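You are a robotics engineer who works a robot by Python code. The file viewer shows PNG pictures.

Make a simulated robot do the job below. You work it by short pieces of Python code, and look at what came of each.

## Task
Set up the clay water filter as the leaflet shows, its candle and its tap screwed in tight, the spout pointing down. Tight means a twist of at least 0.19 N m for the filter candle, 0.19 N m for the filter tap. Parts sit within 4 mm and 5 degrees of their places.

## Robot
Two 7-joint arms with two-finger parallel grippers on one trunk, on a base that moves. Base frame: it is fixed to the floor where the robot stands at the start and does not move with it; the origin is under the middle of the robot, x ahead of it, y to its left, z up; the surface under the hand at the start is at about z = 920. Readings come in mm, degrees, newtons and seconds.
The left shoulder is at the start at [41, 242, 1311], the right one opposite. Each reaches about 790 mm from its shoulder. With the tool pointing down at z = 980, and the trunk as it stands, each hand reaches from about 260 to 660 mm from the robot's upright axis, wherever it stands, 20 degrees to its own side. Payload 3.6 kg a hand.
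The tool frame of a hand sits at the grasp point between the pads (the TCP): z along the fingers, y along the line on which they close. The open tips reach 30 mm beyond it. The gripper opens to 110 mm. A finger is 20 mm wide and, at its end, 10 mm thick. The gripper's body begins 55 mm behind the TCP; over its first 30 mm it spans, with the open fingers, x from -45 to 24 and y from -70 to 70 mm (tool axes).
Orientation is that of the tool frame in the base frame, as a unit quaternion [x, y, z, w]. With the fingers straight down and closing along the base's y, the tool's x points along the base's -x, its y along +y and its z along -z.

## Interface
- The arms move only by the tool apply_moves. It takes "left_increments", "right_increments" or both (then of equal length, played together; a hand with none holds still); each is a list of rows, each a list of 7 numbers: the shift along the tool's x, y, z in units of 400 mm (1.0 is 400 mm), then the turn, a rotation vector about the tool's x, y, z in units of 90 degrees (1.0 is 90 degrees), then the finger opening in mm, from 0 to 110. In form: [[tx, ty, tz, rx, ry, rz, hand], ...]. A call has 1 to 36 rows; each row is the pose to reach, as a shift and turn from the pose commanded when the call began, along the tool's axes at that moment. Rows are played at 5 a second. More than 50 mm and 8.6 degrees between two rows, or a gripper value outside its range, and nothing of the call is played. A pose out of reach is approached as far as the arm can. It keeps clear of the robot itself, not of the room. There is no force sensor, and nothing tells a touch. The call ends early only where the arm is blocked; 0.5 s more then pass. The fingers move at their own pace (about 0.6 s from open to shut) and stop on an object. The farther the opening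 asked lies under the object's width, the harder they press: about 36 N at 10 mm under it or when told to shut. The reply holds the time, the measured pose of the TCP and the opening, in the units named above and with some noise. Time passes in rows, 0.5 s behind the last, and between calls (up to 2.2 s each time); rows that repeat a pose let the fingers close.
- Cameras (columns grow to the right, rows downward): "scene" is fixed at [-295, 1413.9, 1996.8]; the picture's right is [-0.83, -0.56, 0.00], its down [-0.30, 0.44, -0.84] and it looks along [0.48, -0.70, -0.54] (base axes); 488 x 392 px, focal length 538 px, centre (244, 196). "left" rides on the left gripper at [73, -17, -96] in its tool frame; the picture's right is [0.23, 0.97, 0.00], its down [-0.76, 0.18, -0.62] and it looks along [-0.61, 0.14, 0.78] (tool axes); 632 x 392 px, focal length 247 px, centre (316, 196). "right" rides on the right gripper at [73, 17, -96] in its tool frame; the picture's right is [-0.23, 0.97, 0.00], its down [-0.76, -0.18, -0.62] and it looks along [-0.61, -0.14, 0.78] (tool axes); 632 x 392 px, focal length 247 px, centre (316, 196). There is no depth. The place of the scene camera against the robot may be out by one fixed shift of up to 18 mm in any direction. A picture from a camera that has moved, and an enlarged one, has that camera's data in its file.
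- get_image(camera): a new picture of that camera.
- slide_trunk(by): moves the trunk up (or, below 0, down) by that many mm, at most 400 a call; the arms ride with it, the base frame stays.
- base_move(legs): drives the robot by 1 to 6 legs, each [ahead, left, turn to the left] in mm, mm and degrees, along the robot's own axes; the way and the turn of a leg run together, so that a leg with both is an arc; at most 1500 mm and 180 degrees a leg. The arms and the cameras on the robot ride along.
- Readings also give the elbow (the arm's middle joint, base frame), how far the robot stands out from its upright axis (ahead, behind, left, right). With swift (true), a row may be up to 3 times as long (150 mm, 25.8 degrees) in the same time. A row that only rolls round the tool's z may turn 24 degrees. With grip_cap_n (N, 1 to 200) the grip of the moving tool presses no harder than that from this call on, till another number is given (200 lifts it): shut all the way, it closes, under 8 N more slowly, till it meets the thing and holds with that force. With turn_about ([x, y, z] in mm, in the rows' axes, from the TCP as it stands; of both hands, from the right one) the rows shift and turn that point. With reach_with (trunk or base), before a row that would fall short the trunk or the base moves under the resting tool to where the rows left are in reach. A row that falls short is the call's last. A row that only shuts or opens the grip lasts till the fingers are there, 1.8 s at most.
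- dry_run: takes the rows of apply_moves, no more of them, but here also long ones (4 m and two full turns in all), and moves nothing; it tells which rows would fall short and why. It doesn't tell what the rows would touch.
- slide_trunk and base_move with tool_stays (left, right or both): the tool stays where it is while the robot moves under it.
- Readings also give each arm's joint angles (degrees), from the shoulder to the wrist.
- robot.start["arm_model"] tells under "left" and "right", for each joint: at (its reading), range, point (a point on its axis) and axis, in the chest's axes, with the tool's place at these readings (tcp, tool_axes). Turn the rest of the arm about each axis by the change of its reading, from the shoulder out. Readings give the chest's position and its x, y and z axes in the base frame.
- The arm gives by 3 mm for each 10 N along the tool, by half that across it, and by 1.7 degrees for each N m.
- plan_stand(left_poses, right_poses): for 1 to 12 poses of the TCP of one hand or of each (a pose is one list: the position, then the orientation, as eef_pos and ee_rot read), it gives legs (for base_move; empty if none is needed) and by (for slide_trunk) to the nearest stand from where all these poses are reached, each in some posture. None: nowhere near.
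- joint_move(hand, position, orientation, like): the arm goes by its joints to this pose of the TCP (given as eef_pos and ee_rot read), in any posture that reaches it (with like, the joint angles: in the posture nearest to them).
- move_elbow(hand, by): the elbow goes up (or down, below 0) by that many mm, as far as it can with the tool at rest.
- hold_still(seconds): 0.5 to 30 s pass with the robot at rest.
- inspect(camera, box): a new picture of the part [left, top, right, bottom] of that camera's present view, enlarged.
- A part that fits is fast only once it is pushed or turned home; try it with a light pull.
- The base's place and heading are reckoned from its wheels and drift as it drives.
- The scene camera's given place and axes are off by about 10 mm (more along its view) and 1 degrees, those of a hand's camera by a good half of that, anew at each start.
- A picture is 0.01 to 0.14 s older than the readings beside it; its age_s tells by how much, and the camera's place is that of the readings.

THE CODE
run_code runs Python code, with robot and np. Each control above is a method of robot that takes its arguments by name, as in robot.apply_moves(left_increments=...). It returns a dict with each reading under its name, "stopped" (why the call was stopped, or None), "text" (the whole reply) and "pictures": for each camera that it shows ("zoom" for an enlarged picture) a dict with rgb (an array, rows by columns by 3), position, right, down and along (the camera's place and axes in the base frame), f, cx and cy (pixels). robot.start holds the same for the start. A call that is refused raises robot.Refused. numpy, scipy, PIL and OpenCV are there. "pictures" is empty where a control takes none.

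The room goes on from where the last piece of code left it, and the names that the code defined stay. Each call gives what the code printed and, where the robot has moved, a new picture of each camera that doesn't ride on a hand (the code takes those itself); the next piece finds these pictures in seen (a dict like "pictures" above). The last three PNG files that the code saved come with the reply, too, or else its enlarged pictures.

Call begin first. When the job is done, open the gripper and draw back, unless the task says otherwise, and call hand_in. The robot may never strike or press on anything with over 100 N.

Request:
begin()

```text
The code runs in /workdir/runs/start0.
time_s: 0.0
left_eef_pos: [450.6, 151.6, 1300.8]
left_ee_rot: [0.0, 1.0, 0.0, 0.0]
left_grip_width: 110.0
left_joint angles: [122.7, 32.3, -97.7, 92.7, 155.8, -119.8, 101.1]
left_elbow: [284.8, 384.3, 1444.1]
right_eef_pos: [375.2, -169.5, 1285.3]
right_ee_rot: [0.001, 1.0, 0.001, -0.001]
right_grip_width: 110.0
right_joint angles: [119.2, 42.6, -89.4, 113.2, -107.4, 122.4, -149.5]
right_elbow: [265.2, -427.5, 1417.6]
trunk travel left (down, up): [-425.0, 338.0]
robot x, y, heading: [0.2, -1.4, -0.2]
stands out: [506.0, 270.0, 452.0, 492.0]
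chest position: [21.4, 0.5, 1311.4]
chest axes: [[0.9982, 0.0, -0.0594], [0.0, 1.0, 0.0], [0.0594, 0.0, 0.9982]]
at 0 s; pictures: scene
```

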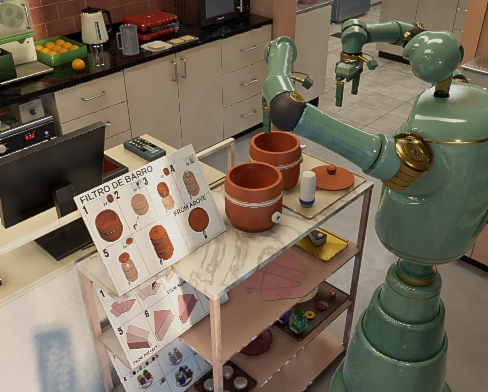

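```python
from PIL import Image
import json
print(robot.start.keys())
print(robot.start['arm_model'])
def sv(p,name):
    Image.fromarray(np.asarray(p['rgb']).astype(np.uint8)).save(name)
r=robot.inspect(camera='scene',box=[70,135,235,300]); sv(r['pictures']['zoom'],'a.png')
print(r['text'])
r=robot.get_image(camera='left'); sv(r['pictures']['left'],'b.png')
print({k:v for k,v in r['pictures']['left'].items() if k!='rgb'})
r=robot.get_image(camera='right'); sv(r['pictures']['right'],'c.png')
```

```text
dict_keys(['stopped', 'text', 'time_s', 'left_eef_pos', 'left_ee_rot', 'left_grip_width', 'left_joint angles', 'left_elbow', 'right_eef_pos', 'right_ee_rot', 'right_grip_width', 'right_joint angles', 'right_elbow', 'trunk travel left (down, up)', 'robot x, y, heading', 'stands out', 'chest position', 'chest axes', 'pictures', 'arm_model'])
{'left': {'at': [122.67, 32.32, -97.7, 92.73, 155.78, -119.76, 101.12], 'range': [[-66.0, 170.0], [-23.0, 147.0], [-147.0, 147.0], [2.0, 144.0], [-164.0, 164.0], [-164.0, 164.0], [-172.0, 172.0]], 'point': [[19.4, 173.7, 0.2], [19.4, 241.7, 0.2], [85.9, 291.8, 43.0], [256.4, 384.1, 147.7], [322.4, 319.1, 175.2], [417.1, 150.3, 204.9], [420.4, 150.3, 150.0]], 'axis': [[0.0, -1.0, 0.0], [-0.5402, 0.0, 0.8416], [-0.7112, -0.5347, -0.4565], [0.475, 0.1132, -0.8727], [-0.4838, 0.862, -0.1515], [-0.8782, 0.1662, 0.4485], [-0.0597, 0.0004, 0.9982]], 'slides': [False, False, False, False, False, False, False], 'tcp': [428.5, 150.2, 15.2], 'tool_axes': [[-0.9982, -0.0011, -0.0596], [-0.0011, 1.0, -0.0004], [0.0597, -0.0004, -0.9982]]}, 'right': {'at': [119.21, 42.56, -89.44, 113.22, -107.38, 122.36, -149.49], 'range': [[-66.0, 170.0], [-23.0, 147.0], [-147.0, 147.0], [2.0, 144.0], [-164.0, 164.0], [-164.0, 164.0], [-172.0, 172.0]], 'point': [[19.4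, -173.7, 0.2], [19.4, -241.7, 0.2], [79.5, -305.0, 33.9], [237.0, -431.2, 122.4], [287.2, -353.9, 151.5], [342.9, -169.1, 184.7], [346.1, -169.0, 129.8]], 'axis': [[0.0, -1.0, 0.0], [0.4885, 0.0, -0.8726], [0.6428, -0.6763, 0.3598], [-0.4942, -0.0071, 0.8693], [0.2846, 0.9436, 0.1695], [-0.4088, 0.7474, -0.5237], [0.0582, 0.0016, -0.9983]], 'slides': [False, False, False, False, False, False, False], 'tcp': [354.0, -168.8, -4.9], 'tool_axes': [[-0.9983, 0.0014, -0.0582], [0.0013, 1.0, 0.0016], [0.0582, 0.0016, -0.9983]]}}
2.38 times; it has an f, cx and cy of its own
{'position': array([ 377.6,  133.7, 1396.1]), 'right': array([-2.287e-01,  9.735e-01, -1.000e-04]), 'down': array([0.7618, 0.1789, 0.6226]), 'along': array([ 0.6061,  0.1423, -0.7825]), 'f': 246.6, 'cx': 316.0, 'cy': 196.0, 'age_s': 0.029}
at 0 s; pictures: a.png, b.png, c.png
```

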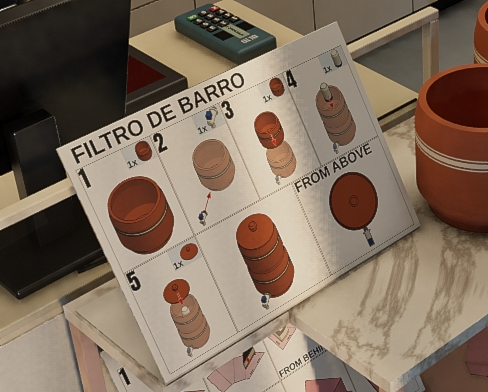

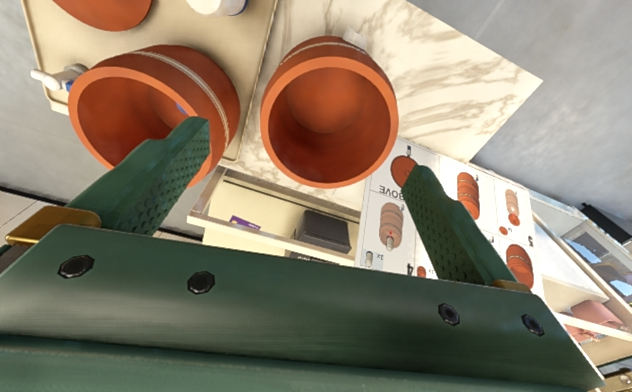

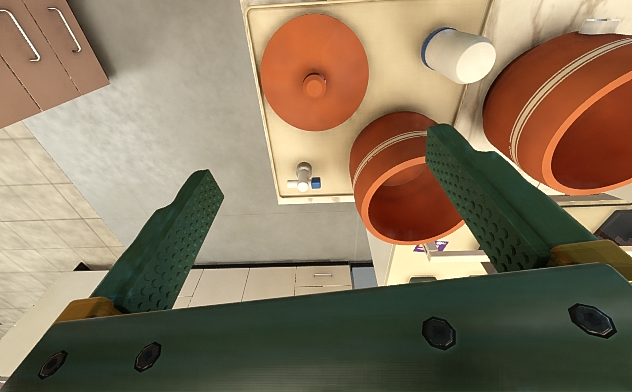

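```python
r=robot.inspect(camera='scene',box=[80,150,165,235]); sv(r['pictures']['zoom'],'a.png')
r=robot.inspect(camera='scene',box=[140,140,225,225]); sv(r['pictures']['zoom'],'b.png')
r=robot.inspect(camera='scene',box=[100,205,200,300]); sv(r['pictures']['zoom'],'c.png')
```

```text
at 0 s; pictures: a.png, b.png, c.png
```

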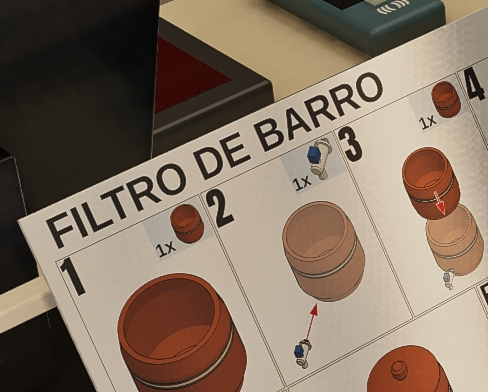

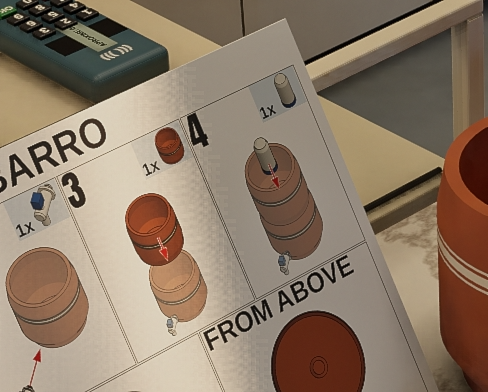

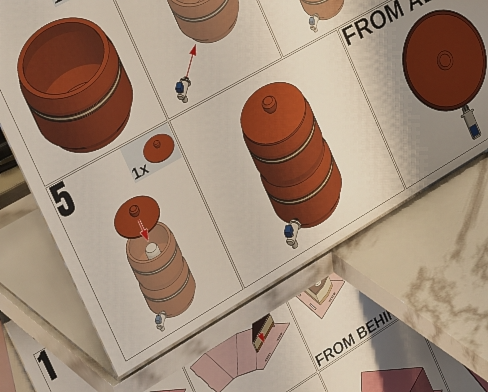

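```python
r=robot.inspect(camera='scene',box=[215,120,375,245]); sv(r['pictures']['zoom'],'a.png')
r=robot.inspect(camera='right',box=[265,140,345,210]); sv(r['pictures']['zoom'],'b.png')
r=robot.inspect(camera='right',box=[240,0,520,200]); sv(r['pictures']['zoom'],'c.png')
```

```text
at 0 s; pictures: a.png, b.png, c.png
```

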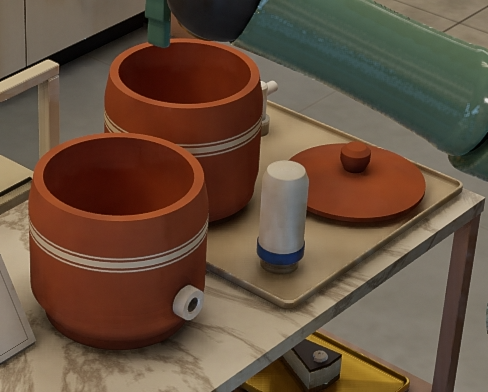

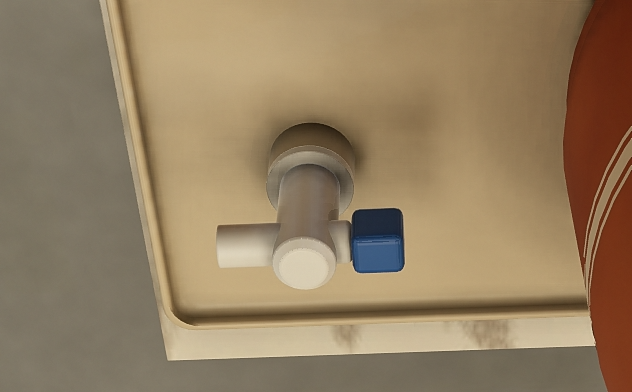

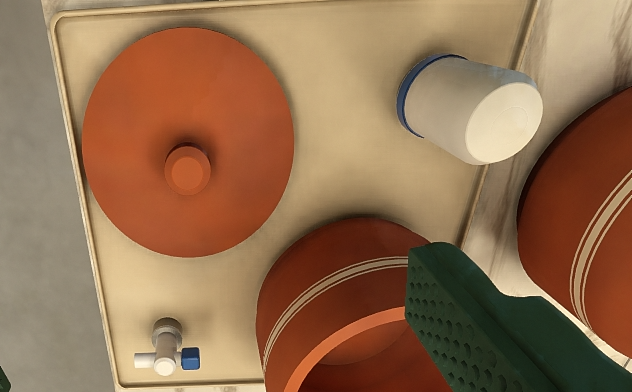

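```python
from scipy.spatial.transform import Rotation as Rot, Slerp
import cv2, time
np.set_printoptions(precision=2,suppress=True,linewidth=150)
S={'last':robot.start}
def upd(r):
    if 'left_eef_pos' in r: S['last']=r
    if r.get('stopped'): print('STOPPED:',r['stopped'])
    return r
def pose(h):
    r=S['last']; return np.array(r[h+'_eef_pos'],float),Rot.from_quat(r[h+'_ee_rot'])
def ray(p,u,v):
    d=np.array(p['along'])+np.array(p['right'])*(u-p['cx'])/p['f']+np.array(p['down'])*(v-p['cy'])/p['f']
    return np.array(p['position'],float),d/np.linalg.norm(d)
def onz(p,u,v,z):
    o,d=ray(p,u,v); return o+d*(z-o[2])/d[2]
def proj(p,X):
    X=np.asarray(X,float)-np.array(p['position'])
    z=X@np.array(p['along'])
    return np.stack([p['cx']+p['f']*(X@np.array(p['right']))/z,p['cy']+p['f']*(X@np.array(p['down']))/z],-1)
def tri(obs):
    A=np.zeros((3,3));b=np.zeros(3);rs=[]
    for p,u,v in obs:
        o,d=ray(p,u,v);M=np.eye(3)-np.outer(d,d);A+=M;b+=M@o;rs.append((o,M))
    X=np.linalg.solve(A,b)
    return X,[round(float(np.linalg.norm(M@(X-o))),2) for o,M in rs]
P={}
def shot(cam,name,box=None,save=None):
    if box is None:
        r=robot.get_image(camera=cam); p=r['pictures'][cam]
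    else:
        r=robot.inspect(camera=cam,box=[int(b) for b in box]); p=r['pictures']['zoom']
    p=dict(p)
    if cam in('left','right'):
        p['hand']=cam; p['tcp']=pose(cam)
    P[name]=p
    if save is not False: sv(p,(save or name)+'.png')
    return p
L0=shot('left','L0',save=False);R0=shot('right','R0',save=False);S0=shot('scene','S0',save=False)
r=robot.get_image(camera='left'); print(r.keys()); print(r['text'])
print('candle top',tri([(R0,476,62),(S0,308,173)]))
print('lid knob',tri([(R0,314,88),(S0,332,167)]))
print('tap top',tri([(R0,303,187),(L0,37,74)]))
print('boss',tri([(L0,355,38),(R0,600,25),(S0,277,217)]))
for z in (1040,1060,1080,1100):
    print(z,[onz(L0,u,v,z) for u,v in[(260,122),(398,122),(329,57),(329,188)]])
    print(z,[onz(S0,u,v,z) for u,v in[(226,180),(282,176),(254,163),(254,192)]])
```

```text
dict_keys(['stopped', 'text', 'taken', 'pictures'])
taken
candle top (array([ 401.02,    3.63, 1090.47]), [8.03, 8.03])
lid knob (array([ 398.13, -173.97, 1034.43]), [4.66, 4.66])
tap top (array([ 552.11, -233.13, 1019.26]), [5.72, 5.72])
boss (array([ 408.97,  188.93, 1014.2 ]), [6.03, 5.29, 6.38])
1040 [array([ 535.36,   85.04, 1040.  ]), array([ 488.34,  285.17, 1040.  ]), array([ 429.33,  162.85, 1040.  ]), array([ 630.17,  217.02, 1040.  ])]
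1040 [array([ 661.36,  124.85, 1040.  ]), array([ 515.18,   -8.21, 1040.  ]), array([ 648.07,  -31.11, 1040.  ]), array([ 538.06,  135.42, 1040.  ])]
1060 [array([ 526.5 ,   87.77, 1060.  ]), array([ 482.12,  276.66, 1060.  ]), array([ 426.42,  161.21, 1060.  ]), array([ 615.98,  212.34, 1060.  ])]
1060 [array([ 641.37,  151.8 , 1060.  ]), array([ 498.24,   21.52, 1060.  ]), array([ 628.35,   -0.91, 1060.  ]), array([ 520.64,  162.14, 1060.  ])]
1080 [array([ 517.64,   90.51, 1080.  ]), array([ 475.9 ,  268.16, 1080.  ]), array([ 423.52,  159.57, 1080.  ]), array([ 601.8 ,  207.66, 1080.  ])]
1080 [array([ 621.38,  178.74, 1080.  ]), array([ 481.3 ,   51.25, 1080.  ]), array([ 608.64,   29.3 , 1080.  ]), array([ 503.23,  188.87, 1080.  ])]
1100 [array([ 508.78,   93.24, 1100.  ]), array([ 469.68,  259.65, 1100.  ]), array([ 420.61,  157.94, 1100.  ]), array([ 587.61,  202.98, 1100.  ])]
1100 [array([ 601.39,  205.69, 1100.  ]), array([ 464.37,   80.97, 1100.  ]), array([ 588.93,   59.5 , 1100.  ]), array([ 485.82,  215.59, 1100.  ])]
at 0 s; pictures: none, as the robot has not moved
```

```python
C={h:pose(h) for h in('left','right')}
G={'left':110.,'right':110.}
def sync(h=None):
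    for k in ([h] if h else ['left','right']): C[k]=pose(k)
def rows_for(h,way):
    p0,R0=C[h]; out=[]
    for p,R,g in way:
        t=R0.inv().apply(np.asarray(p,float)-p0)/400; rv=(R0.inv()*R).as_rotvec()/(np.pi/2)
        out.append([*map(float,t),*map(float,rv),float(g)])
    return out
def interp(a,b,g,step=40,ang=8,n=None):
    (p0,R0),(p1,R1)=a,b; p1=np.asarray(p1,float)
    rv=(R0.inv()*R1).as_rotvec()
    if n is None: n=max(1,int(np.ceil(np.linalg.norm(p1-p0)/step)),int(np.ceil(np.degrees(np.linalg.norm(rv))/ang)))
    return [(p0+(p1-p0)*k/n,R0*Rot.from_rotvec(rv*k/n),g) for k in range(1,n+1)]
def report(h):
    p,R=pose(h);cp,cR=C[h]
    print(f"{h} t={S['last']['time_s']} pos={p} err={p-cp} rerr={np.degrees((R*cR.inv()).as_rotvec())} w={S['last'][h+'_grip_width']} q={S['last'][h+'_joint angles']}")
def play(h,way,quiet=False,**kw):
    r=None
    for i in range(0,len(way),36):
        w=way[i:i+36]
        r=upd(robot.apply_moves(**{h+'_increments':rows_for(h,w)},**kw))
        C[h]=(np.array(w[-1][0],float),w[-1][1]);G[h]=w[-1][2]
        if r.get('stopped'):
            print(r['text']); report(h); sync(h); return r
    if not quiet: report(h)
    return r
def go(h,p=None,R=None,g=None,step=40,ang=8,hold=0,quiet=False,**kw):
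    p=C[h][0] if p is None else np.asarray(p,float); R=C[h][1] if R is None else R; g=G[h] if g is None else g
    w=interp(C[h],(p,R),g,step,ang); w+= [w[-1]]*hold
    return play(h,w,quiet,**kw)
def dry(h,poses):
    r=robot.dry_run(**{h+'_increments':rows_for(h,[(p,R,G[h]) for p,R in poses])}); print(r['text']); return r
DOWN=Rot.from_quat([0,1,0,0])
def Rz(a): return Rot.from_euler('z',a,degrees=True)
def Ry(a): return Rot.from_euler('y',a,degrees=True)
def Rx(a): return Rot.from_euler('x',a,degrees=True)
r=go('right',[480,-220,1230],DOWN); print(r['text'])
shot('right','R1')
r=go('right',[400,-60,1260],DOWN)
shot('right','R2')
```

```text
right t=1.4 pos=[ 480.2 -219.4 1229. ] err=[ 0.2  0.6 -1. ] rerr=[ 0.11  0.23 -0.11] w=110.0 q=[113.3, 41.6, -98.6, 93.7, -112.9, 115.1, -166.7]
time_s: 1.4
left_eef_pos: [450.4, 151.6, 1301.0]
left_ee_rot: [0.0, 1.0, 0.0, 0.0]
left_grip_width: 110.0
left_joint angles: [122.7, 32.3, -97.7, 92.7, 155.8, -119.8, 101.1]
left_elbow: [284.8, 384.3, 1444.1]
right_eef_pos: [480.2, -219.4, 1229.0]
right_ee_rot: [0.001, 1.0, 0.001, -0.002]
right_grip_width: 110.0
right_joint angles: [113.3, 41.6, -98.6, 93.7, -112.9, 115.1, -166.7]
right_elbow: [281.3, -426.2, 1388.5]
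right joints allow a turn about the tool's z of: [360.0, 0.0]
trunk travel left (down, up): [-425.0, 338.0]
robot x, y, heading: [0.2, -1.4, -0.2]
stands out: [535.0, 270.0, 452.0, 497.0]
chest position: [21.0, 0.7, 1311.4]
chest axes: [[0.9983, 0.0, -0.059], [0.0, 1.0, -0.0001], [0.059, 0.0001, 0.9983]]
right t=3.0 pos=[ 400.3  -59.2 1259.7] err=[ 0.3  0.8 -0.3] rerr=[ 0.    0.11 -0.11] w=110.0 q=[112.9, 22.8, -88.0, 101.3, -110.0, 117.8, -139.6]
at 3 s; pictures: scene, R1.png, R2.png
```

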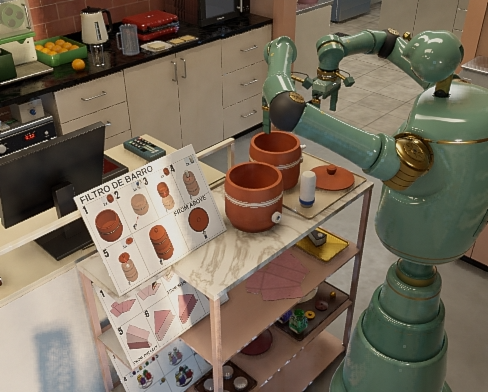

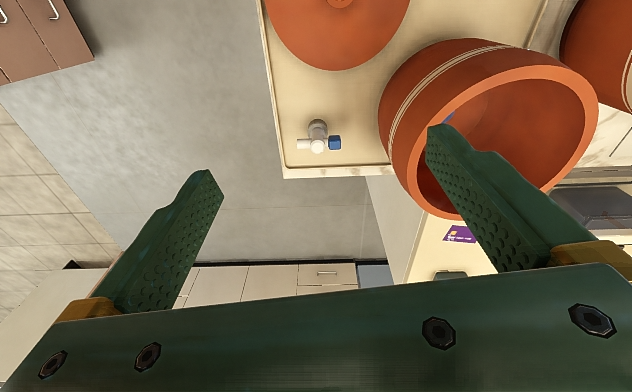

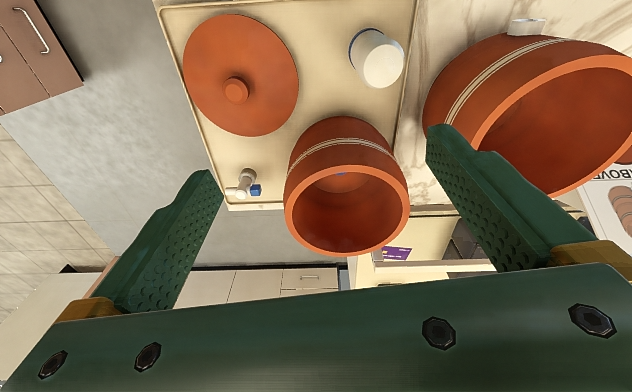

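```python
R1,R2=P['R1'],P['R2']
print('tap top',tri([(R0,303.3,187),(R1,317,146.5),(R2,240,193)]))
print('candle top',tri([(R0,476,62),(R2,383.5,66)]))
print('lid knob',tri([(R0,314,87),(R2,236,91)]))
print('boss',tri([(L0,355,38),(R0,600,25),(R2,527,26)]))
print('table corner',tri([(R0,278,204),(R1,283,179),(R2,227,210)]))
print('table corner2',tri([(L0,543,81),(S0,217,294)]))
from scipy.optimize import least_squares
def circ(c,r,n=200,ax=(0,0,1)):
    ax=np.array(ax,float);ax/=np.linalg.norm(ax);a=np.cross(ax,[0.3,1,0.1]);a/=np.linalg.norm(a);b=np.cross(ax,a)
    t=np.linspace(0,2*np.pi,n);return np.array(c)+r*(np.outer(np.cos(t),a)+np.outer(np.sin(t),b))
def fitc(obs,x0):
    def f(x):
        res=[]
        for p,pts in obs:
            for u,v in pts:
                X=onz(p,u,v,x[2]); res.append(np.hypot(X[0]-x[0],X[1]-x[1])-x[3])
        return res
    s=least_squares(f,x0); return s.x,np.round(s.fun,1)
print('upper rim',fitc([(R2,[(284,205),(410,205),(347,165),(347,256)]),(R1,[(598,107),(525,66),(417,165)]),(L0,[(69,105),(120,68)]),(R0,[(360,205),(420,245)])],[560,-50,1100,80]))
print('lower rim',fitc([(L0,[(260,122),(398,122),(329,57),(329,188)]),(R2,[(470,147),(600,55),(556,196)]),(R0,[(542,170),(600,194)])],[500,170,1100,80]))
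```

```text
tap top (array([ 564.7 , -237.43, 1006.67]), [2.55, 2.03, 4.53])
candle top (array([ 399.69,   15.32, 1062.27]), [1.66, 1.66])
lid knob (array([ 402.54, -177.72,  985.29]), [2.12, 2.12])
boss (array([ 407.82,  193.55, 1003.38]), [3.06, 3.25, 1.1])
table corner (array([ 647.01, -322.73,  940.39]), [1.28, 3.51, 4.56])
table corner2 (array([397.41, 528.53, 954.96]), [3.58, 3.58])
upper rim (array([ 571.46,  -52.65, 1104.12,   86.35]), array([ 5.8, -2.4,  0.8, -2.3, -0.8, -1.9, -8.7, -5.9,  4. ,  6. ,  5.4]))
lower rim (array([ 504.44,  175.75, 1113.35,   86.08]), array([-5.4,  1.3,  1.7, -8.5, -0.4, -0.9,  0. ,  4.6,  7.6]))
at 3 s; pictures: none, as the robot has not moved
```

```python
CAL={'left':[],'right':[]}
def calview(h,p,R):
    r=go(h,p,R,hold=1,quiet=True)
    robot.hold_still(seconds=0.5)
    upd(robot.hold_still(seconds=0.5))
    n=f'cal_{h}{len(CAL[h])}'; CAL[h].append(shot(h,n,save=False)); report(h)
for p,R in [([470,-150,1270],Ry(25)*DOWN),([430,-120,1270],Rz(30)*Ry(25)*DOWN),([480,-100,1290],Rz(60)*Ry(30)*DOWN),([460,-200,1260],Rz(80)*Ry(10)*DOWN),([400,-250,1250],Rz(40)*DOWN),([520,-200,1270],Rz(10)*Ry(35)*DOWN),([450,-250,1250],Rx(20)*Ry(15)*DOWN),([400,-200,1260],Rz(-20)*Ry(10)*DOWN)]:
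    calview('right',p,R)
def montage(ps,name,cols=3):
    ims=[np.asarray(p['rgb']).astype(np.uint8) for p in ps]
    while len(ims)%cols: ims.append(np.zeros_like(ims[0]))
    Image.fromarray(np.vstack([np.hstack(ims[i:i+cols]) for i in range(0,len(ims),cols)])).save(name)
montage(CAL['right'],'m.png')
```

```text
right t=5.3 pos=[ 452.  -129.3 1266. ] err=[-18.   20.7  -4. ] rerr=[-0.09 -5.89  0.14] w=110.0 q=[122.2, 21.7, -111.2, 77.3, -90.2, 123.5, -172.2]
right t=7.2 pos=[ 452.6 -127.7 1265.4] err=[22.6 -7.7 -4.6] rerr=[  1.56  -5.86 -29.5 ] w=110.0 q=[122.3, 21.7, -111.2, 77.6, -90.2, 123.5, -172.4]
right t=8.5 pos=[ 452.5 -127.6 1265.4] err=[-27.5 -27.6 -24.6] rerr=[  5.76  -9.96 -59.34] w=110.0 q=[122.3, 21.7, -111.2, 77.6, -90.2, 123.5, -172.4]
right t=11.0 pos=[ 360.6 -160.6 1220.4] err=[-99.4  39.4 -39.6] rerr=[  5.76 -10.03 -59.65] w=110.0 q=[124.1, 40.5, -104.7, 122.1, -102.4, 104.1, -155.1]
right t=13.6 pos=[ 292.5 -133.7 1194.9] err=[-107.5  116.3  -55.1] rerr=[  5.85  -9.76 -59.36] w=110.0 q=[118.3, 40.3, -96.2, 142.2, -111.9, 99.9, -90.3]
right t=16.5 pos=[ 389.6 -211.4 1232.7] err=[-130.4  -11.4  -37.3] rerr=[  5.69  -9.82 -59.53] w=110.0 q=[108.9, 58.7, -92.9, 107.8, -84.8, 102.7, -114.7]
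right t=18.8 pos=[ 327.5 -179.6 1203.5] err=[-122.5   70.4  -46.5] rerr=[  4.15  -6.74 -57.99] w=110.0 q=[107.3, 69.8, -89.4, 143.6, -107.6, 79.3, -72.8]
right t=21.2 pos=[ 340.1 -113.1 1216.1] err=[-59.9  86.9 -43.9] rerr=[  4.62  -7.1  -58.12] w=110.0 q=[111.5, 42.8, -90.6, 129.7, -106.4, 95.8, -44.1]
at 21 s; pictures: scene, m.png
```

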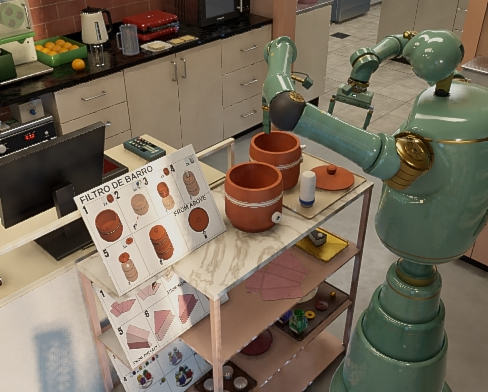

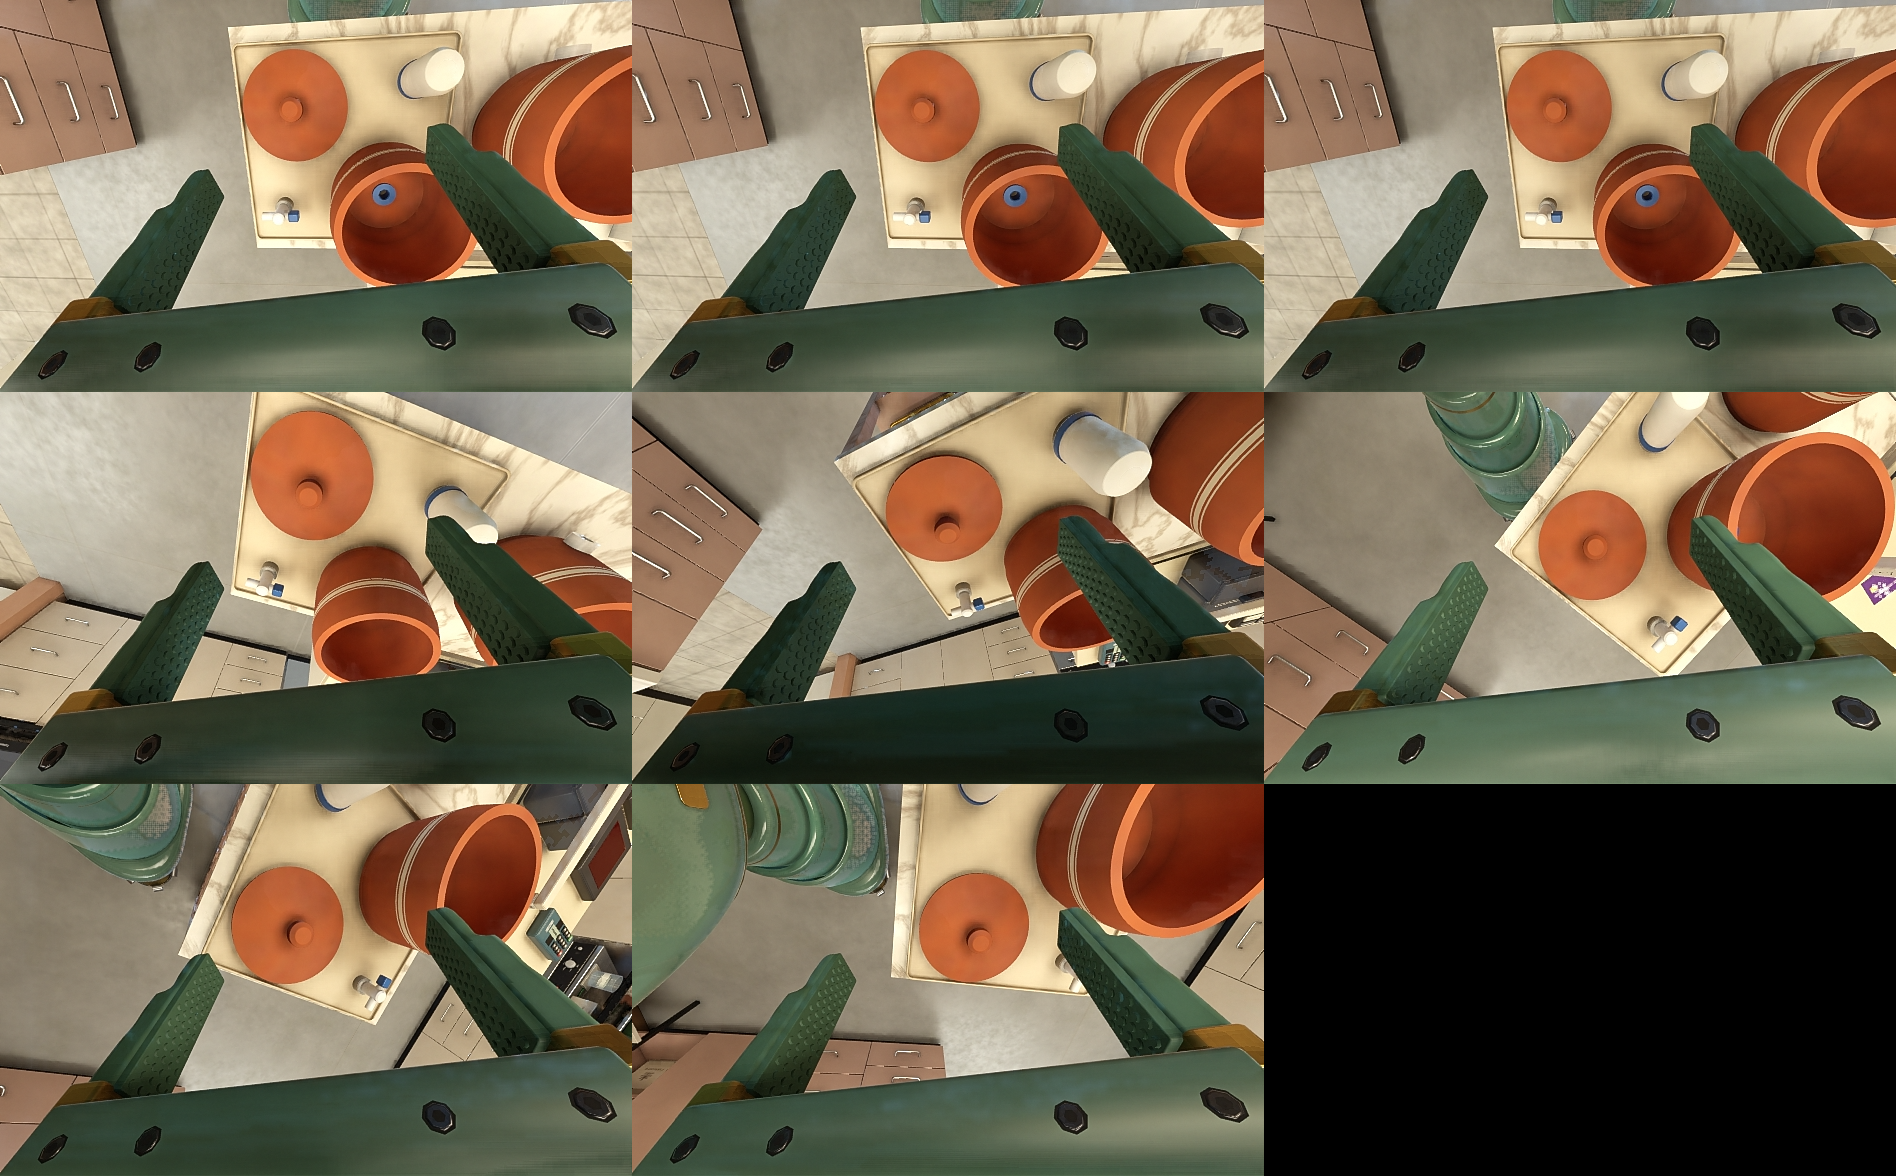

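```python
sync()
class Short(Exception): pass
def play(h,way,quiet=False,tol=(4,2.5),**kw):
    r=None
    for i in range(0,len(way),36):
        w=way[i:i+36]
        r=upd(robot.apply_moves(**{h+'_increments':rows_for(h,w)},**kw))
        C[h]=(np.array(w[-1][0],float),w[-1][1]);G[h]=w[-1][2]
        p,R=pose(h)
        e=np.linalg.norm(p-C[h][0]);er=np.degrees((R*C[h][1].inv()).magnitude())
        if r.get('stopped') or 'short' in r['text'] or e>tol[0] or er>tol[1]:
            print(r['text']); report(h); sync(h); raise Short()
    if not quiet: report(h)
    return r
AM=robot.start['arm_model']
def chest():
    r=S['last']; return np.array(r['chest position']),np.array(r['chest axes']).T
def fk(h,q,ch=None,pts=False):
    m=AM[h]; T=np.eye(4); js=[]
    for i in range(7):
        a=np.array(m['axis'][i]);a/=np.linalg.norm(a);p=np.array(m['point'][i])
        js.append(T[:3,:3]@p+T[:3,3])
        Rm=Rot.from_rotvec(a*np.radians(q[i]-m['at'][i])).as_matrix()
        Ti=np.eye(4);Ti[:3,:3]=Rm;Ti[:3,3]=p-Rm@p;T=T@Ti
    cp,cR=ch or chest()
    pos=cp+cR@(T[:3,:3]@np.array(m['tcp'])+T[:3,3]); R=Rot.from_matrix(cR@T[:3,:3]@np.array(m['tool_axes']).T)
    if pts: return pos,R,[cp+cR@j for j in js]
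    return pos,R
p,R=fk('right',S['last']['right_joint angles']); print(p,pose('right')[0],np.degrees((R*pose('right')[1].inv()).as_rotvec()))
def ik(h,p,R,q0,ch=None,w=0.02):
    rg=np.array(AM[h]['range']);q0=np.clip(np.array(q0,float),rg[:,0]+1,rg[:,1]-1)
    def f(q):
        pp,RR=fk(h,q,ch); return np.r_[pp-p,np.degrees((RR*R.inv()).as_rotvec())*3,w*(q-q0)]
    s=least_squares(f,q0,bounds=(rg[:,0],rg[:,1])); return s.x,np.linalg.norm(s.fun[:6])
print(S['last']['text'])
```

```text
[ 338.72 -113.12 1217.11] [ 340.1 -113.1 1216.1] [-0.08  0.24  0.02]
time_s: 21.2
left_eef_pos: [452.2, 150.6, 1301.9]
left_ee_rot: [0.0, 1.0, 0.0, 0.0]
left_grip_width: 110.0
left_joint angles: [122.2, 32.3, -97.7, 92.8, 155.3, -119.5, 101.0]
left_elbow: [286.0, 384.1, 1443.6]
right_eef_pos: [340.1, -113.1, 1216.1]
right_ee_rot: [0.623, 0.776, 0.103, -0.016]
right_grip_width: 110.0
right_joint angles: [111.5, 42.8, -90.6, 129.7, -106.4, 95.8, -44.1]
right_elbow: [276.2, -432.0, 1388.3]
trunk travel left (down, up): [-425.0, 338.0]
robot x, y, heading: [0.2, -1.4, -0.2]
stands out: [506.0, 270.0, 452.0, 493.0]
chest position: [20.9, -0.7, 1315.0]
chest axes: [[0.9983, 0.0, -0.058], [0.0, 1.0, 0.0], [0.058, 0.0, 0.9983]]
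at 21 s; pictures: none, as the robot has not moved
```

```python
CAL['right']=[CAL['right'][i] for i in (0,3,4,5,6,7)]+[R0,R1,R2]
def calview(h,p,R):
    try: go(h,p,R,hold=1,quiet=True)
    except Short: pass
    upd(robot.hold_still(seconds=0.5))
    n=f'cal_{h}{len(CAL[h])}'; CAL[h].append(shot(h,n,save=False)); report(h)
for p,R in [([430,-120,1270],Rz(-90)*Ry(25)*DOWN),([480,-120,1280],Rz(-50)*Ry(25)*DOWN),([400,-80,1270],Rz(-20)*Ry(15)*DOWN),([380,-250,1270],Rz(-10)*DOWN)]:
    calview('right',p,R)
CAL['left']=[L0]
for p,R in [([450,250,1300],Ry(20)*DOWN),([430,300,1300],Rz(30)*Ry(20)*DOWN),([450,250,1290],Rz(70)*Ry(20)*DOWN),([400,200,1270],Rz(45)*DOWN),([400,330,1270],Rz(-15)*Ry(15)*DOWN),([380,350,1230],Rz(0)*Ry(-5)*DOWN),([350,200,1220],Rz(0)*Ry(10)*DOWN)]:
    calview('left',p,R)
montage(CAL['left']+CAL['right'][-4:],'m.png')
```

```text
right t=22.9 pos=[ 430.4 -118.5 1270.6] err=[0.4 1.5 0.6] rerr=[-0.19  0.47  0.11] w=110.0 q=[107.8, 43.5, -84.9, 104.4, -93.1, 95.7, -56.0]
right t=24.7 pos=[ 480.5 -118.2 1280.5] err=[0.5 1.8 0.5] rerr=[ 0.02  0.51 -0.15] w=110.0 q=[111.6, 28.1, -94.5, 73.5, -89.9, 117.7, -120.4]
right t=26.8 pos=[ 401.5  -80.3 1273.5] err=[ 1.5 -0.3  3.5] rerr=[0.02 0.52 0.03] w=110.0 q=[115.7, 25.6, -94.5, 92.9, -93.2, 116.7, -130.5]
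right t=28.9 pos=[ 379.8 -249.3 1270.2] err=[-0.2  0.7  0.2] rerr=[-0.17  0.7  -0.1 ] w=110.0 q=[127.0, 55.0, -102.7, 115.3, -106.0, 118.5, -150.5]
time_s: 29.8
left_eef_pos: [448.7, 182.0, 1299.6]
left_ee_rot: [-0.001, 0.998, -0.001, -0.056]
left_grip_width: 110.0
left_joint angles: [123.3, 34.8, -100.3, 89.1, 164.2, -126.3, 99.2]
left_elbow: [281.6, 397.0, 1439.6]
left hand out of reach, approached as far as the arm can: row 2 (row 2: joint 5 at its end (1 is at the shoulder); short by 33.0 mm and 7.0 degrees)
right_eef_pos: [379.2, -250.3, 1271.2]
right_ee_rot: [0.085, 0.996, 0.0, -0.003]
right_grip_width: 110.0
right_joint angles: [127.8, 55.0, -102.4, 115.1, -105.7, 119.0, -151.2]
right_elbow: [214.8, -481.1, 1421.5]
left joints allow a turn about the tool's z of: [270.0, -80.0]
trunk travel left (down, up): [-425.0, 338.0]
robot x, y, heading: [0.2, -1.5, -0.2]
stands out: [525.0, 270.0, 467.0, 550.0]
chest position: [21.2, -0.9, 1310.7]
chest axes: [[0.9982, 0.0, -0.06], [0.0, 1.0, 0.0], [0.06, 0.0, 0.9982]]
left t=29.8 pos=[ 448.7  182.  1299.6] err=[ -1.3 -68.   -0.4] rerr=[ -0.09 -13.58   0.13] w=110.0 q=[123.3, 34.8, -100.3, 89.1, 164.2, -126.3, 99.2]
left t=30.3 pos=[ 448.9  181.9 1299.3] err=[ 0.2 -0.1 -0.3] rerr=[-0.    0.11 -0.  ] w=110.0 q=[123.2, 34.8, -100.3, 89.1, 164.2, -126.3, 99.3]
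time_s: 30.9
left_eef_pos: [450.4, 184.8, 1298.5]
left_ee_rot: [-0.005, 0.998, -0.001, -0.057]
left_grip_width: 110.0
left_joint angles: [123.3, 35.1, -100.5, 89.1, 164.1, -126.2, 99.4]
left_elbow: [279.9, 396.3, 1437.6]
left hand out of reach, approached as far as the arm can: row 1 (row 1: joint 5 at its end (1 is at the shoulder); short by 22.0 mm and 6.0 degrees)
right_eef_pos: [380.1, -248.9, 1270.5]
right_ee_rot: [0.086, 0.996, -0.001, -0.004]
right_grip_width: 110.0
right_joint angles: [127.7, 55.0, -102.4, 115.0, -105.7, 119.0, -151.1]
right_elbow: [214.8, -481.1, 1421.5]
left joints allow a turn about the tool's z of: [270.0, -80.0]
trunk travel left (down, up): [-425.0, 338.0]
robot x, y, heading: [0.2, -1.4, -0.2]
stands out: [526.0, 270.0, 469.0, 549.0]
chest position: [21.7, -0.7, 1310.6]
chest axes: [[0.9982, 0.0, -0.0604], [0.0, 1.0, -0.0001], [0.0604, 0.0001, 0.9982]]
left t=30.9 pos=[ 450.4  184.8 1298.5] err=[  20.4 -115.2   -1.5] rerr=[  3.51 -13.15 -29.27] w=110.0 q=[123.3, 35.1, -100.5, 89.1, 164.1, -126.2, 99.4]
left t=31.4 pos=[ 450.4  184.7 1298.6] err=[ 0.  -0.1  0.1] rerr=[0. 0. 0.] w=110.0 q=[123.3, 35.1, -100.5, 89.1, 164.1, -126.2, 99.4]
time_s: 32.0
left_eef_pos: [449.3, 190.0, 1297.7]
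left_ee_rot: [-0.042, 0.997, -0.011, -0.06]
left_grip_width: 110.0
left_joint angles: [124.3, 36.1, -102.5, 89.4, 164.0, -123.5, 100.6]
left_elbow: [272.8, 402.6, 1442.5]
left hand out of reach, approached as far as the arm can: row 1 (row 1: joint 5 at its end (1 is at the shoulder); short by 3.0 mm and 3.0 degrees)
right_eef_pos: [379.9, -249.1, 1270.7]
right_ee_rot: [0.086, 0.996, -0.001, -0.004]
right_grip_width: 110.0
right_joint angles: [127.7, 55.0, -102.5, 115.0, -105.7, 119.0, -151.1]
right_elbow: [216.9, -481.1, 1418.6]
left joints allow a turn about the tool's z of: [280.0, -70.0]
trunk travel left (down, up): [-425.0, 338.0]
robot x, y, heading: [0.2, -1.4, -0.2]
stands out: [527.0, 270.0, 475.0, 550.0]
chest position: [21.4, -0.9, 1311.1]
chest axes: [[0.9982, 0.0, -0.0601], [0.0, 1.0, 0.0], [0.0601, 0.0, 0.9982]]
left t=32.0 pos=[ 449.3  190.  1297.7] err=[ -0.7 -60.    7.7] rerr=[  7.58 -11.57 -64.71] w=110.0 q=[124.3, 36.1, -102.5, 89.4, 164.0, -123.5, 100.6]
left t=32.5 pos=[ 449.5  189.9 1297.6] err=[ 0.2 -0.1 -0.1] rerr=[0. 0. 0.] w=110.0 q=[124.3, 36.1, -102.5, 89.4, 163.9, -123.5, 100.6]
left t=34.9 pos=[ 400.7  197.9 1270.3] err=[ 0.7 -2.1  0.3] rerr=[ 0.21  0.09 -0.18] w=110.0 q=[134.1, 43.2, -112.6, 110.0, 152.8, -106.0, 138.6]
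time_s: 36.5
left_eef_pos: [401.9, 288.4, 1270.8]
left_ee_rot: [-0.033, 0.995, 0.014, -0.091]
left_grip_width: 110.0
left_joint angles: [138.5, 49.6, -123.5, 102.1, 163.8, -118.5, 87.6]
left_elbow: [209.4, 461.9, 1455.5]
left hand out of reach, approached as far as the arm can: row 6 (row 6: joint 5 at its end (1 is at the shoulder); short by 8.0 mm and 4.0 degrees)
right_eef_pos: [380.0, -249.0, 1270.5]
right_ee_rot: [0.086, 0.996, -0.001, -0.004]
right_grip_width: 110.0
right_joint angles: [127.4, 55.0, -102.5, 115.1, -105.8, 118.8, -150.9]
right_elbow: [216.9, -481.1, 1418.6]
left joints allow a turn about the tool's z of: [260.0, -90.0]
trunk travel left (down, up): [-425.0, 338.0]
robot x, y, heading: [0.2, -1.4, -0.2]
stands out: [488.0, 270.0, 541.0, 550.0]
chest position: [22.1, 0.5, 1310.3]
chest axes: [[0.9982, 0.0, -0.0594], [0.0, 1.0, -0.0001], [0.0594, 0.0001, 0.9982]]
left t=36.5 pos=[ 401.9  288.4 1270.8] err=[  1.9 -41.6   0.8] rerr=[ 1.48 -4.8  18.53] w=110.0 q=[138.5, 49.6, -123.5, 102.1, 163.8, -118.5, 87.6]
left t=37.0 pos=[ 401.9  288.2 1271. ] err=[ 0.  -0.2  0.2] rerr=[ 0.13 -0.11  0.1 ] w=110.0 q=[138.4, 49.6, -123.5, 102.1, 163.8, -118.6, 87.8]
left t=38.6 pos=[ 381.1  350.1 1230.4] err=[1.1 0.1 0.4] rerr=[-0.13 -0.04  0.34] w=110.0 q=[137.7, 71.6, -119.6, 118.5, 140.5, -111.7, 80.7]
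left t=40.7 pos=[ 349.   199.9 1220.1] err=[-1.  -0.1  0.1] rerr=[-0.12 -0.24 -0.1 ] w=110.0 q=[131.9, 45.7, -117.3, 119.0, 154.2, -101.1, 94.7]
at 41 s; pictures: scene, m.png
```

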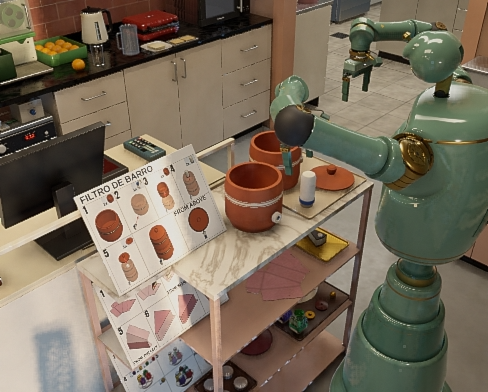

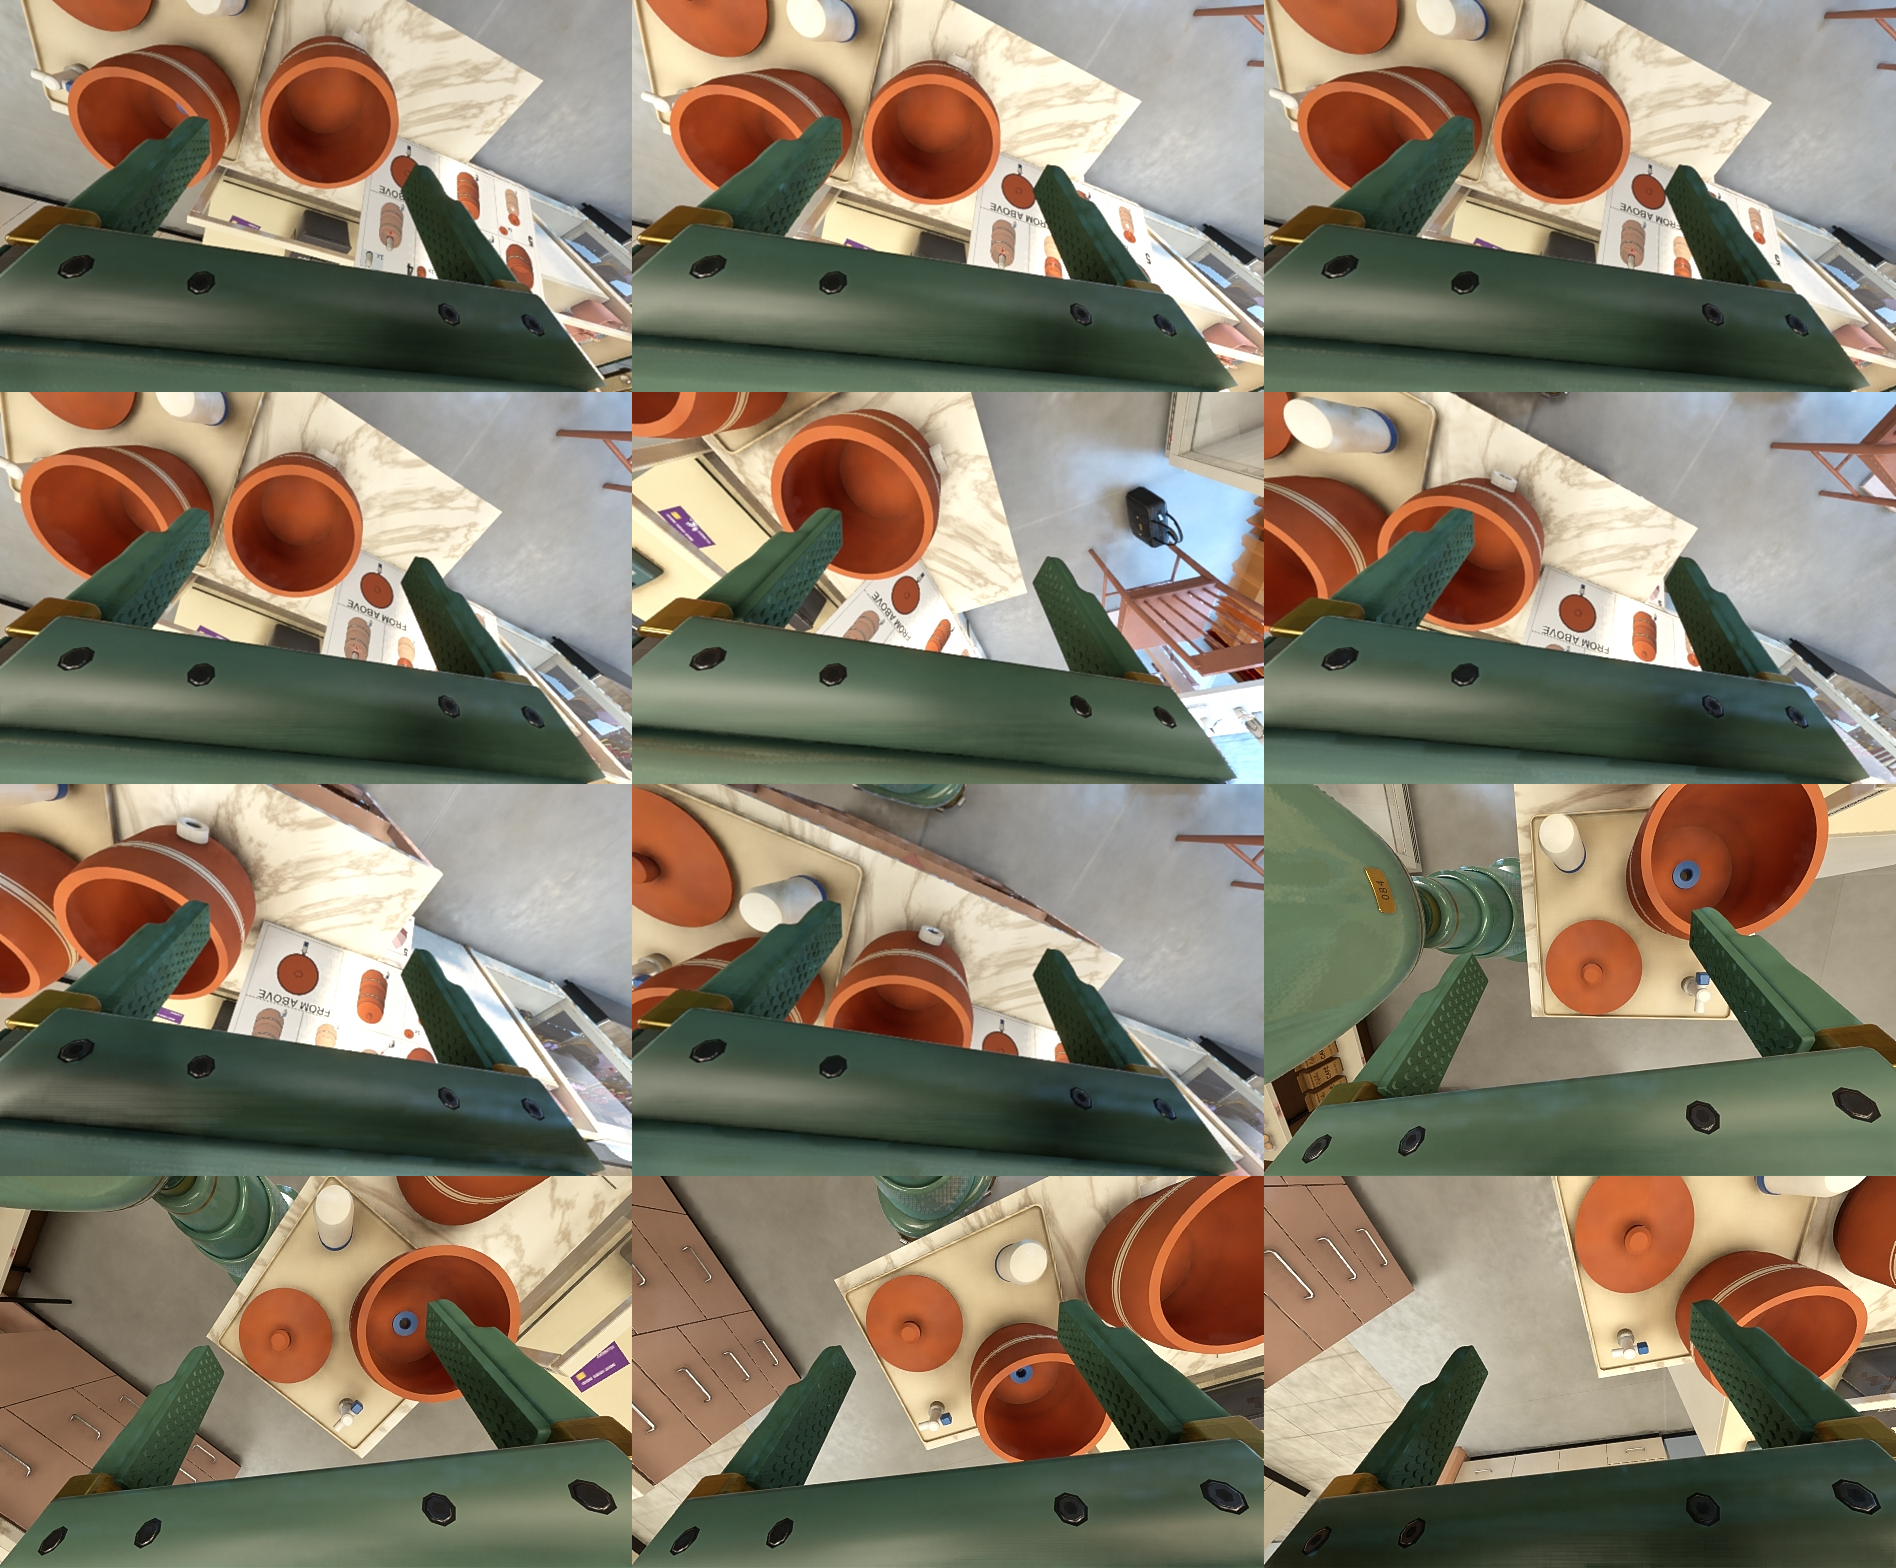

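```python
sift=cv2.SIFT_create(contrastThreshold=0.012)
MASK={}
m=np.full((392,632),255,np.uint8)
cv2.fillPoly(m,[np.array([(0,392),(40,315),(85,290),(150,205),(205,162),(230,195),(175,303),(480,265),(420,165),(420,118),(450,115),(505,150),(570,235),(632,240),(632,392)])],0); MASK['right']=m
m=np.full((392,632),255,np.uint8)
cv2.fillPoly(m,[np.array([(0,392),(0,230),(30,203),(70,198),(140,135),(190,110),(216,114),(216,165),(165,228),(440,262),(395,190),(412,158),(435,162),(470,200),(515,275),(540,280),(612,392)])],0); MASK['left']=m
def feats(p):
    if 'kp' not in p:
        g=cv2.cvtColor(np.asarray(p['rgb']).astype(np.uint8),cv2.COLOR_RGB2GRAY)
        g=cv2.resize(g,None,fx=2,fy=2,interpolation=cv2.INTER_CUBIC)
        k,d=sift.detectAndCompute(g,cv2.resize(MASK[p['hand']],None,fx=2,fy=2,interpolation=cv2.INTER_NEAREST))
        p['kp']=(np.array([x.pt for x in k])+0.5-0.25)/2; p['de']=d
    return p['kp'],p['de']
def Rcam(p): return np.array([p['right'],p['down'],p['along']],float).T
def corr(p,x):
    Rc=Rcam(p); return np.array(p['position'])+Rc@x[3:6], Rc@Rot.from_rotvec(np.radians(x[:3])).as_matrix()
def samp(pa,pb,ua,ub,xa,xb):
    oa,Ra=corr(pa,xa);ob,Rb=corr(pb,xb)
    fa=pa['f']*(1+xa[6]/100);fb=pb['f']*(1+xb[6]/100)
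    da=np.c_[(ua-[pa['cx'],pa['cy']])/fa,np.ones(len(ua))]@Ra.T
    db=np.c_[(ub-[pb['cx'],pb['cy']])/fb,np.ones(len(ub))]@Rb.T
    t=ob-oa;t/=np.linalg.norm(t)
    e=np.einsum('ij,ij->i',np.cross(t,da),db)
    ga=np.cross(db,t)@Ra; gb=np.cross(t,da)@Rb
    return e/np.sqrt((ga[:,:2]**2).sum(1)/fa**2+(gb[:,:2]**2).sum(1)/fb**2)
def pairs(views):
    out=[];bf=cv2.BFMatcher()
    for i in range(len(views)):
        for j in range(i+1,len(views)):
            a,b=views[i],views[j]
            if np.linalg.norm(np.array(a['position'])-b['position'])<25: continue
            ka,da=feats(a);kb,db=feats(b)
            ms=[m for m,n in bf.knnMatch(da,db,k=2) if m.distance<0.72*n.distance]
            if len(ms)<5: continue
            ua=ka[[m.queryIdx for m in ms]];ub=kb[[m.trainIdx for m in ms]]
            ok=np.abs(samp(a,b,ua,ub,np.zeros(7),np.zeros(7)))<10
            if ok.sum()>=5: out.append((a,b,ua[ok],ub[ok]))
    return out
PR=pairs(CAL['left']+CAL['right'])
print(len(PR),sum(len(x[2]) for x in PR))
def calib(PR,ff=1e-3):
    def f(x):
        X={'left':x[:7],'right':x[7:]}
        return np.concatenate([samp(a,b,ua,ub,X[a['hand']],X[b['hand']])*min(1,(30/len(ua))**.5) for a,b,ua,ub in PR]+[x*np.tile([.1,.1,.1,.03,.03,.03,1/ff],2)])
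    s=least_squares(f,np.zeros(14),loss='soft_l1',f_scale=1); s=least_squares(f,s.x,loss='cauchy',f_scale=0.5)
    print('median',np.median(np.abs(f(np.zeros(14)))),np.median(np.abs(s.fun)))
    print(s.x[:7],s.x[7:]); print('sd',np.sqrt(np.diag(np.linalg.inv(s.jac.T@s.jac)))*0.4)
    return {'left':s.x[:7],'right':s.x[7:]}
calib(PR,10); XC=calib(PR)
```

```text
136 8836
median 0.43508147977112627 0.21621400194945928
[-0.21 -0.22 -0.39 -0.33 -0.13  7.64  0.13] [-0.16  0.32 -0.98 -0.18 -4.28 15.63 -0.12]
sd [0.04 0.05 0.03 0.45 0.36 0.82 0.2  0.02 0.02 0.02 0.18 0.2  0.44 0.07]
median 0.43508147977112627 0.216563584097354
[-0.21 -0.22 -0.39 -0.32 -0.05  8.13  0.  ] [-0.15  0.32 -0.97 -0.21 -4.15 15.06 -0.  ]
sd [0.04 0.05 0.03 0.41 0.35 0.3  0.   0.01 0.02 0.02 0.17 0.18 0.31 0.  ]
at 41 s; pictures: none, as the robot has not moved
```

```python
def fix(p):
    if 'raw' not in p: p['raw']={k:np.array(p[k],float) for k in('position','right','down','along')}
    o,R=corr(p['raw'],XC[p['hand']]); p['position']=o;p['right'],p['down'],p['along']=R.T; return p
for p in P.values():
    if 'hand' in p: fix(p)
_shot=shot
def shot(cam,name,box=None,save=None):
    p=_shot(cam,name,box,save)
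    if 'hand' in p: fix(p)
    return p
print('tap top',tri([(R0,303.3,187),(R1,317,146.5),(R2,240,193)]))
print('candle top',tri([(R0,476,62),(R2,383.5,66)]))
print('lid knob',tri([(R0,314,87),(R2,236,91)]))
print('boss',tri([(L0,355,38),(R0,600,25),(R2,527,26)]))
print('table corner',tri([(R0,278,204),(R1,283,179),(R2,227,210)]))
cl=CAL['left'];cr=CAL['right']
print('corner near left',tri([(L0,543,81),(cl[4],1025-632,595-392),(cl[6],442,875-784),(cl[7],1120-632,958-784)]))
print('corner near right',tri([(cr[0],228,28),(cr[2],835-632,462-392),(cr[3],1495-1264,545-392),(cr[10],207,1338-1176)]))
print('upper rim',fitc([(R2,[(284,205),(410,205),(347,165),(347,256)]),(R1,[(598,107),(525,66),(417,165)]),(L0,[(69,105),(120,68)]),(R0,[(360,205),(420,245)])],[560,-50,1100,80]))
print('lower rim',fitc([(L0,[(260,122),(398,122),(329,57),(329,188)]),(R2,[(470,147),(600,55),(556,196)]),(R0,[(542,170),(600,194)])],[500,170,1100,80]))
# finger tips in tool frame
for h,p,uv in(('right',R0,[(207,170),(223,197),(428,127),(427,162)]),('left',L0,[(208,120),(210,153),(417,165),(402,190)])):
    tp,tR=p['tcp']
    for u,v in uv:
        o,d=ray(p,u,v);o=tR.inv().apply(o-tp);d=tR.inv().apply(d)
        y=55*np.sign(d[1]); print(h,o+d*(y-o[1])/d[1],o+d*(30-o[2])/d[2])
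```

```text
tap top (array([ 572.83, -237.66,  993.12]), [2.32, 0.7, 2.91])
candle top (array([ 404.26,   13.31, 1046.56]), [0.71, 0.71])
lid knob (array([ 410.28, -180.43,  971.36]), [1.16, 1.16])
boss (array([412.39, 195.16, 981.41]), [0.52, 0.77, 1.23])
table corner (array([ 656.8 , -322.11,  927.29]), [0.97, 1.99, 2.95])
corner near left (array([403.41, 543.66, 923.75]), [2.24, 6.24, 0.69, 4.53])
corner near right (array([ 270.44, -257.59,  919.73]), [0.64, 0.95, 1.86, 2.94])
upper rim (array([ 574.93,  -54.06, 1092.78,   85.21]), array([ 3.8, -0. ,  1.2, -1.9, -1.8,  0.3, -7.3, -2.3, -0.6,  5.2,  3.4]))
lower rim (array([ 511.97,  179.08, 1093.25,   87.73]), array([-1. , -0.1, -0.1, -1.7, -0.9,  0.9, -1.7,  1.2,  3.4]))
right [  8.39 -55.    27.2 ] [  6.93 -56.83  30.  ]
right [-10.35 -55.    27.51] [-12.06 -56.62  30.  ]
right [ 9.9  55.   25.36] [ 7.52 56.71 30.  ]
right [-7.49 55.   23.38] [-12.06  57.48  30.  ]
left [ 15.35 -55.    18.09] [  9.48 -59.22  30.  ]
left [ -2.31 -55.    19.11] [ -9.41 -58.82  30.  ]
left [ 9.24 55.   31.84] [10.13 53.9  30.  ]
left [-9.6  55.   32.42] [-8.05 53.56 30.  ]
at 41 s; pictures: none, as the robot has not moved
```

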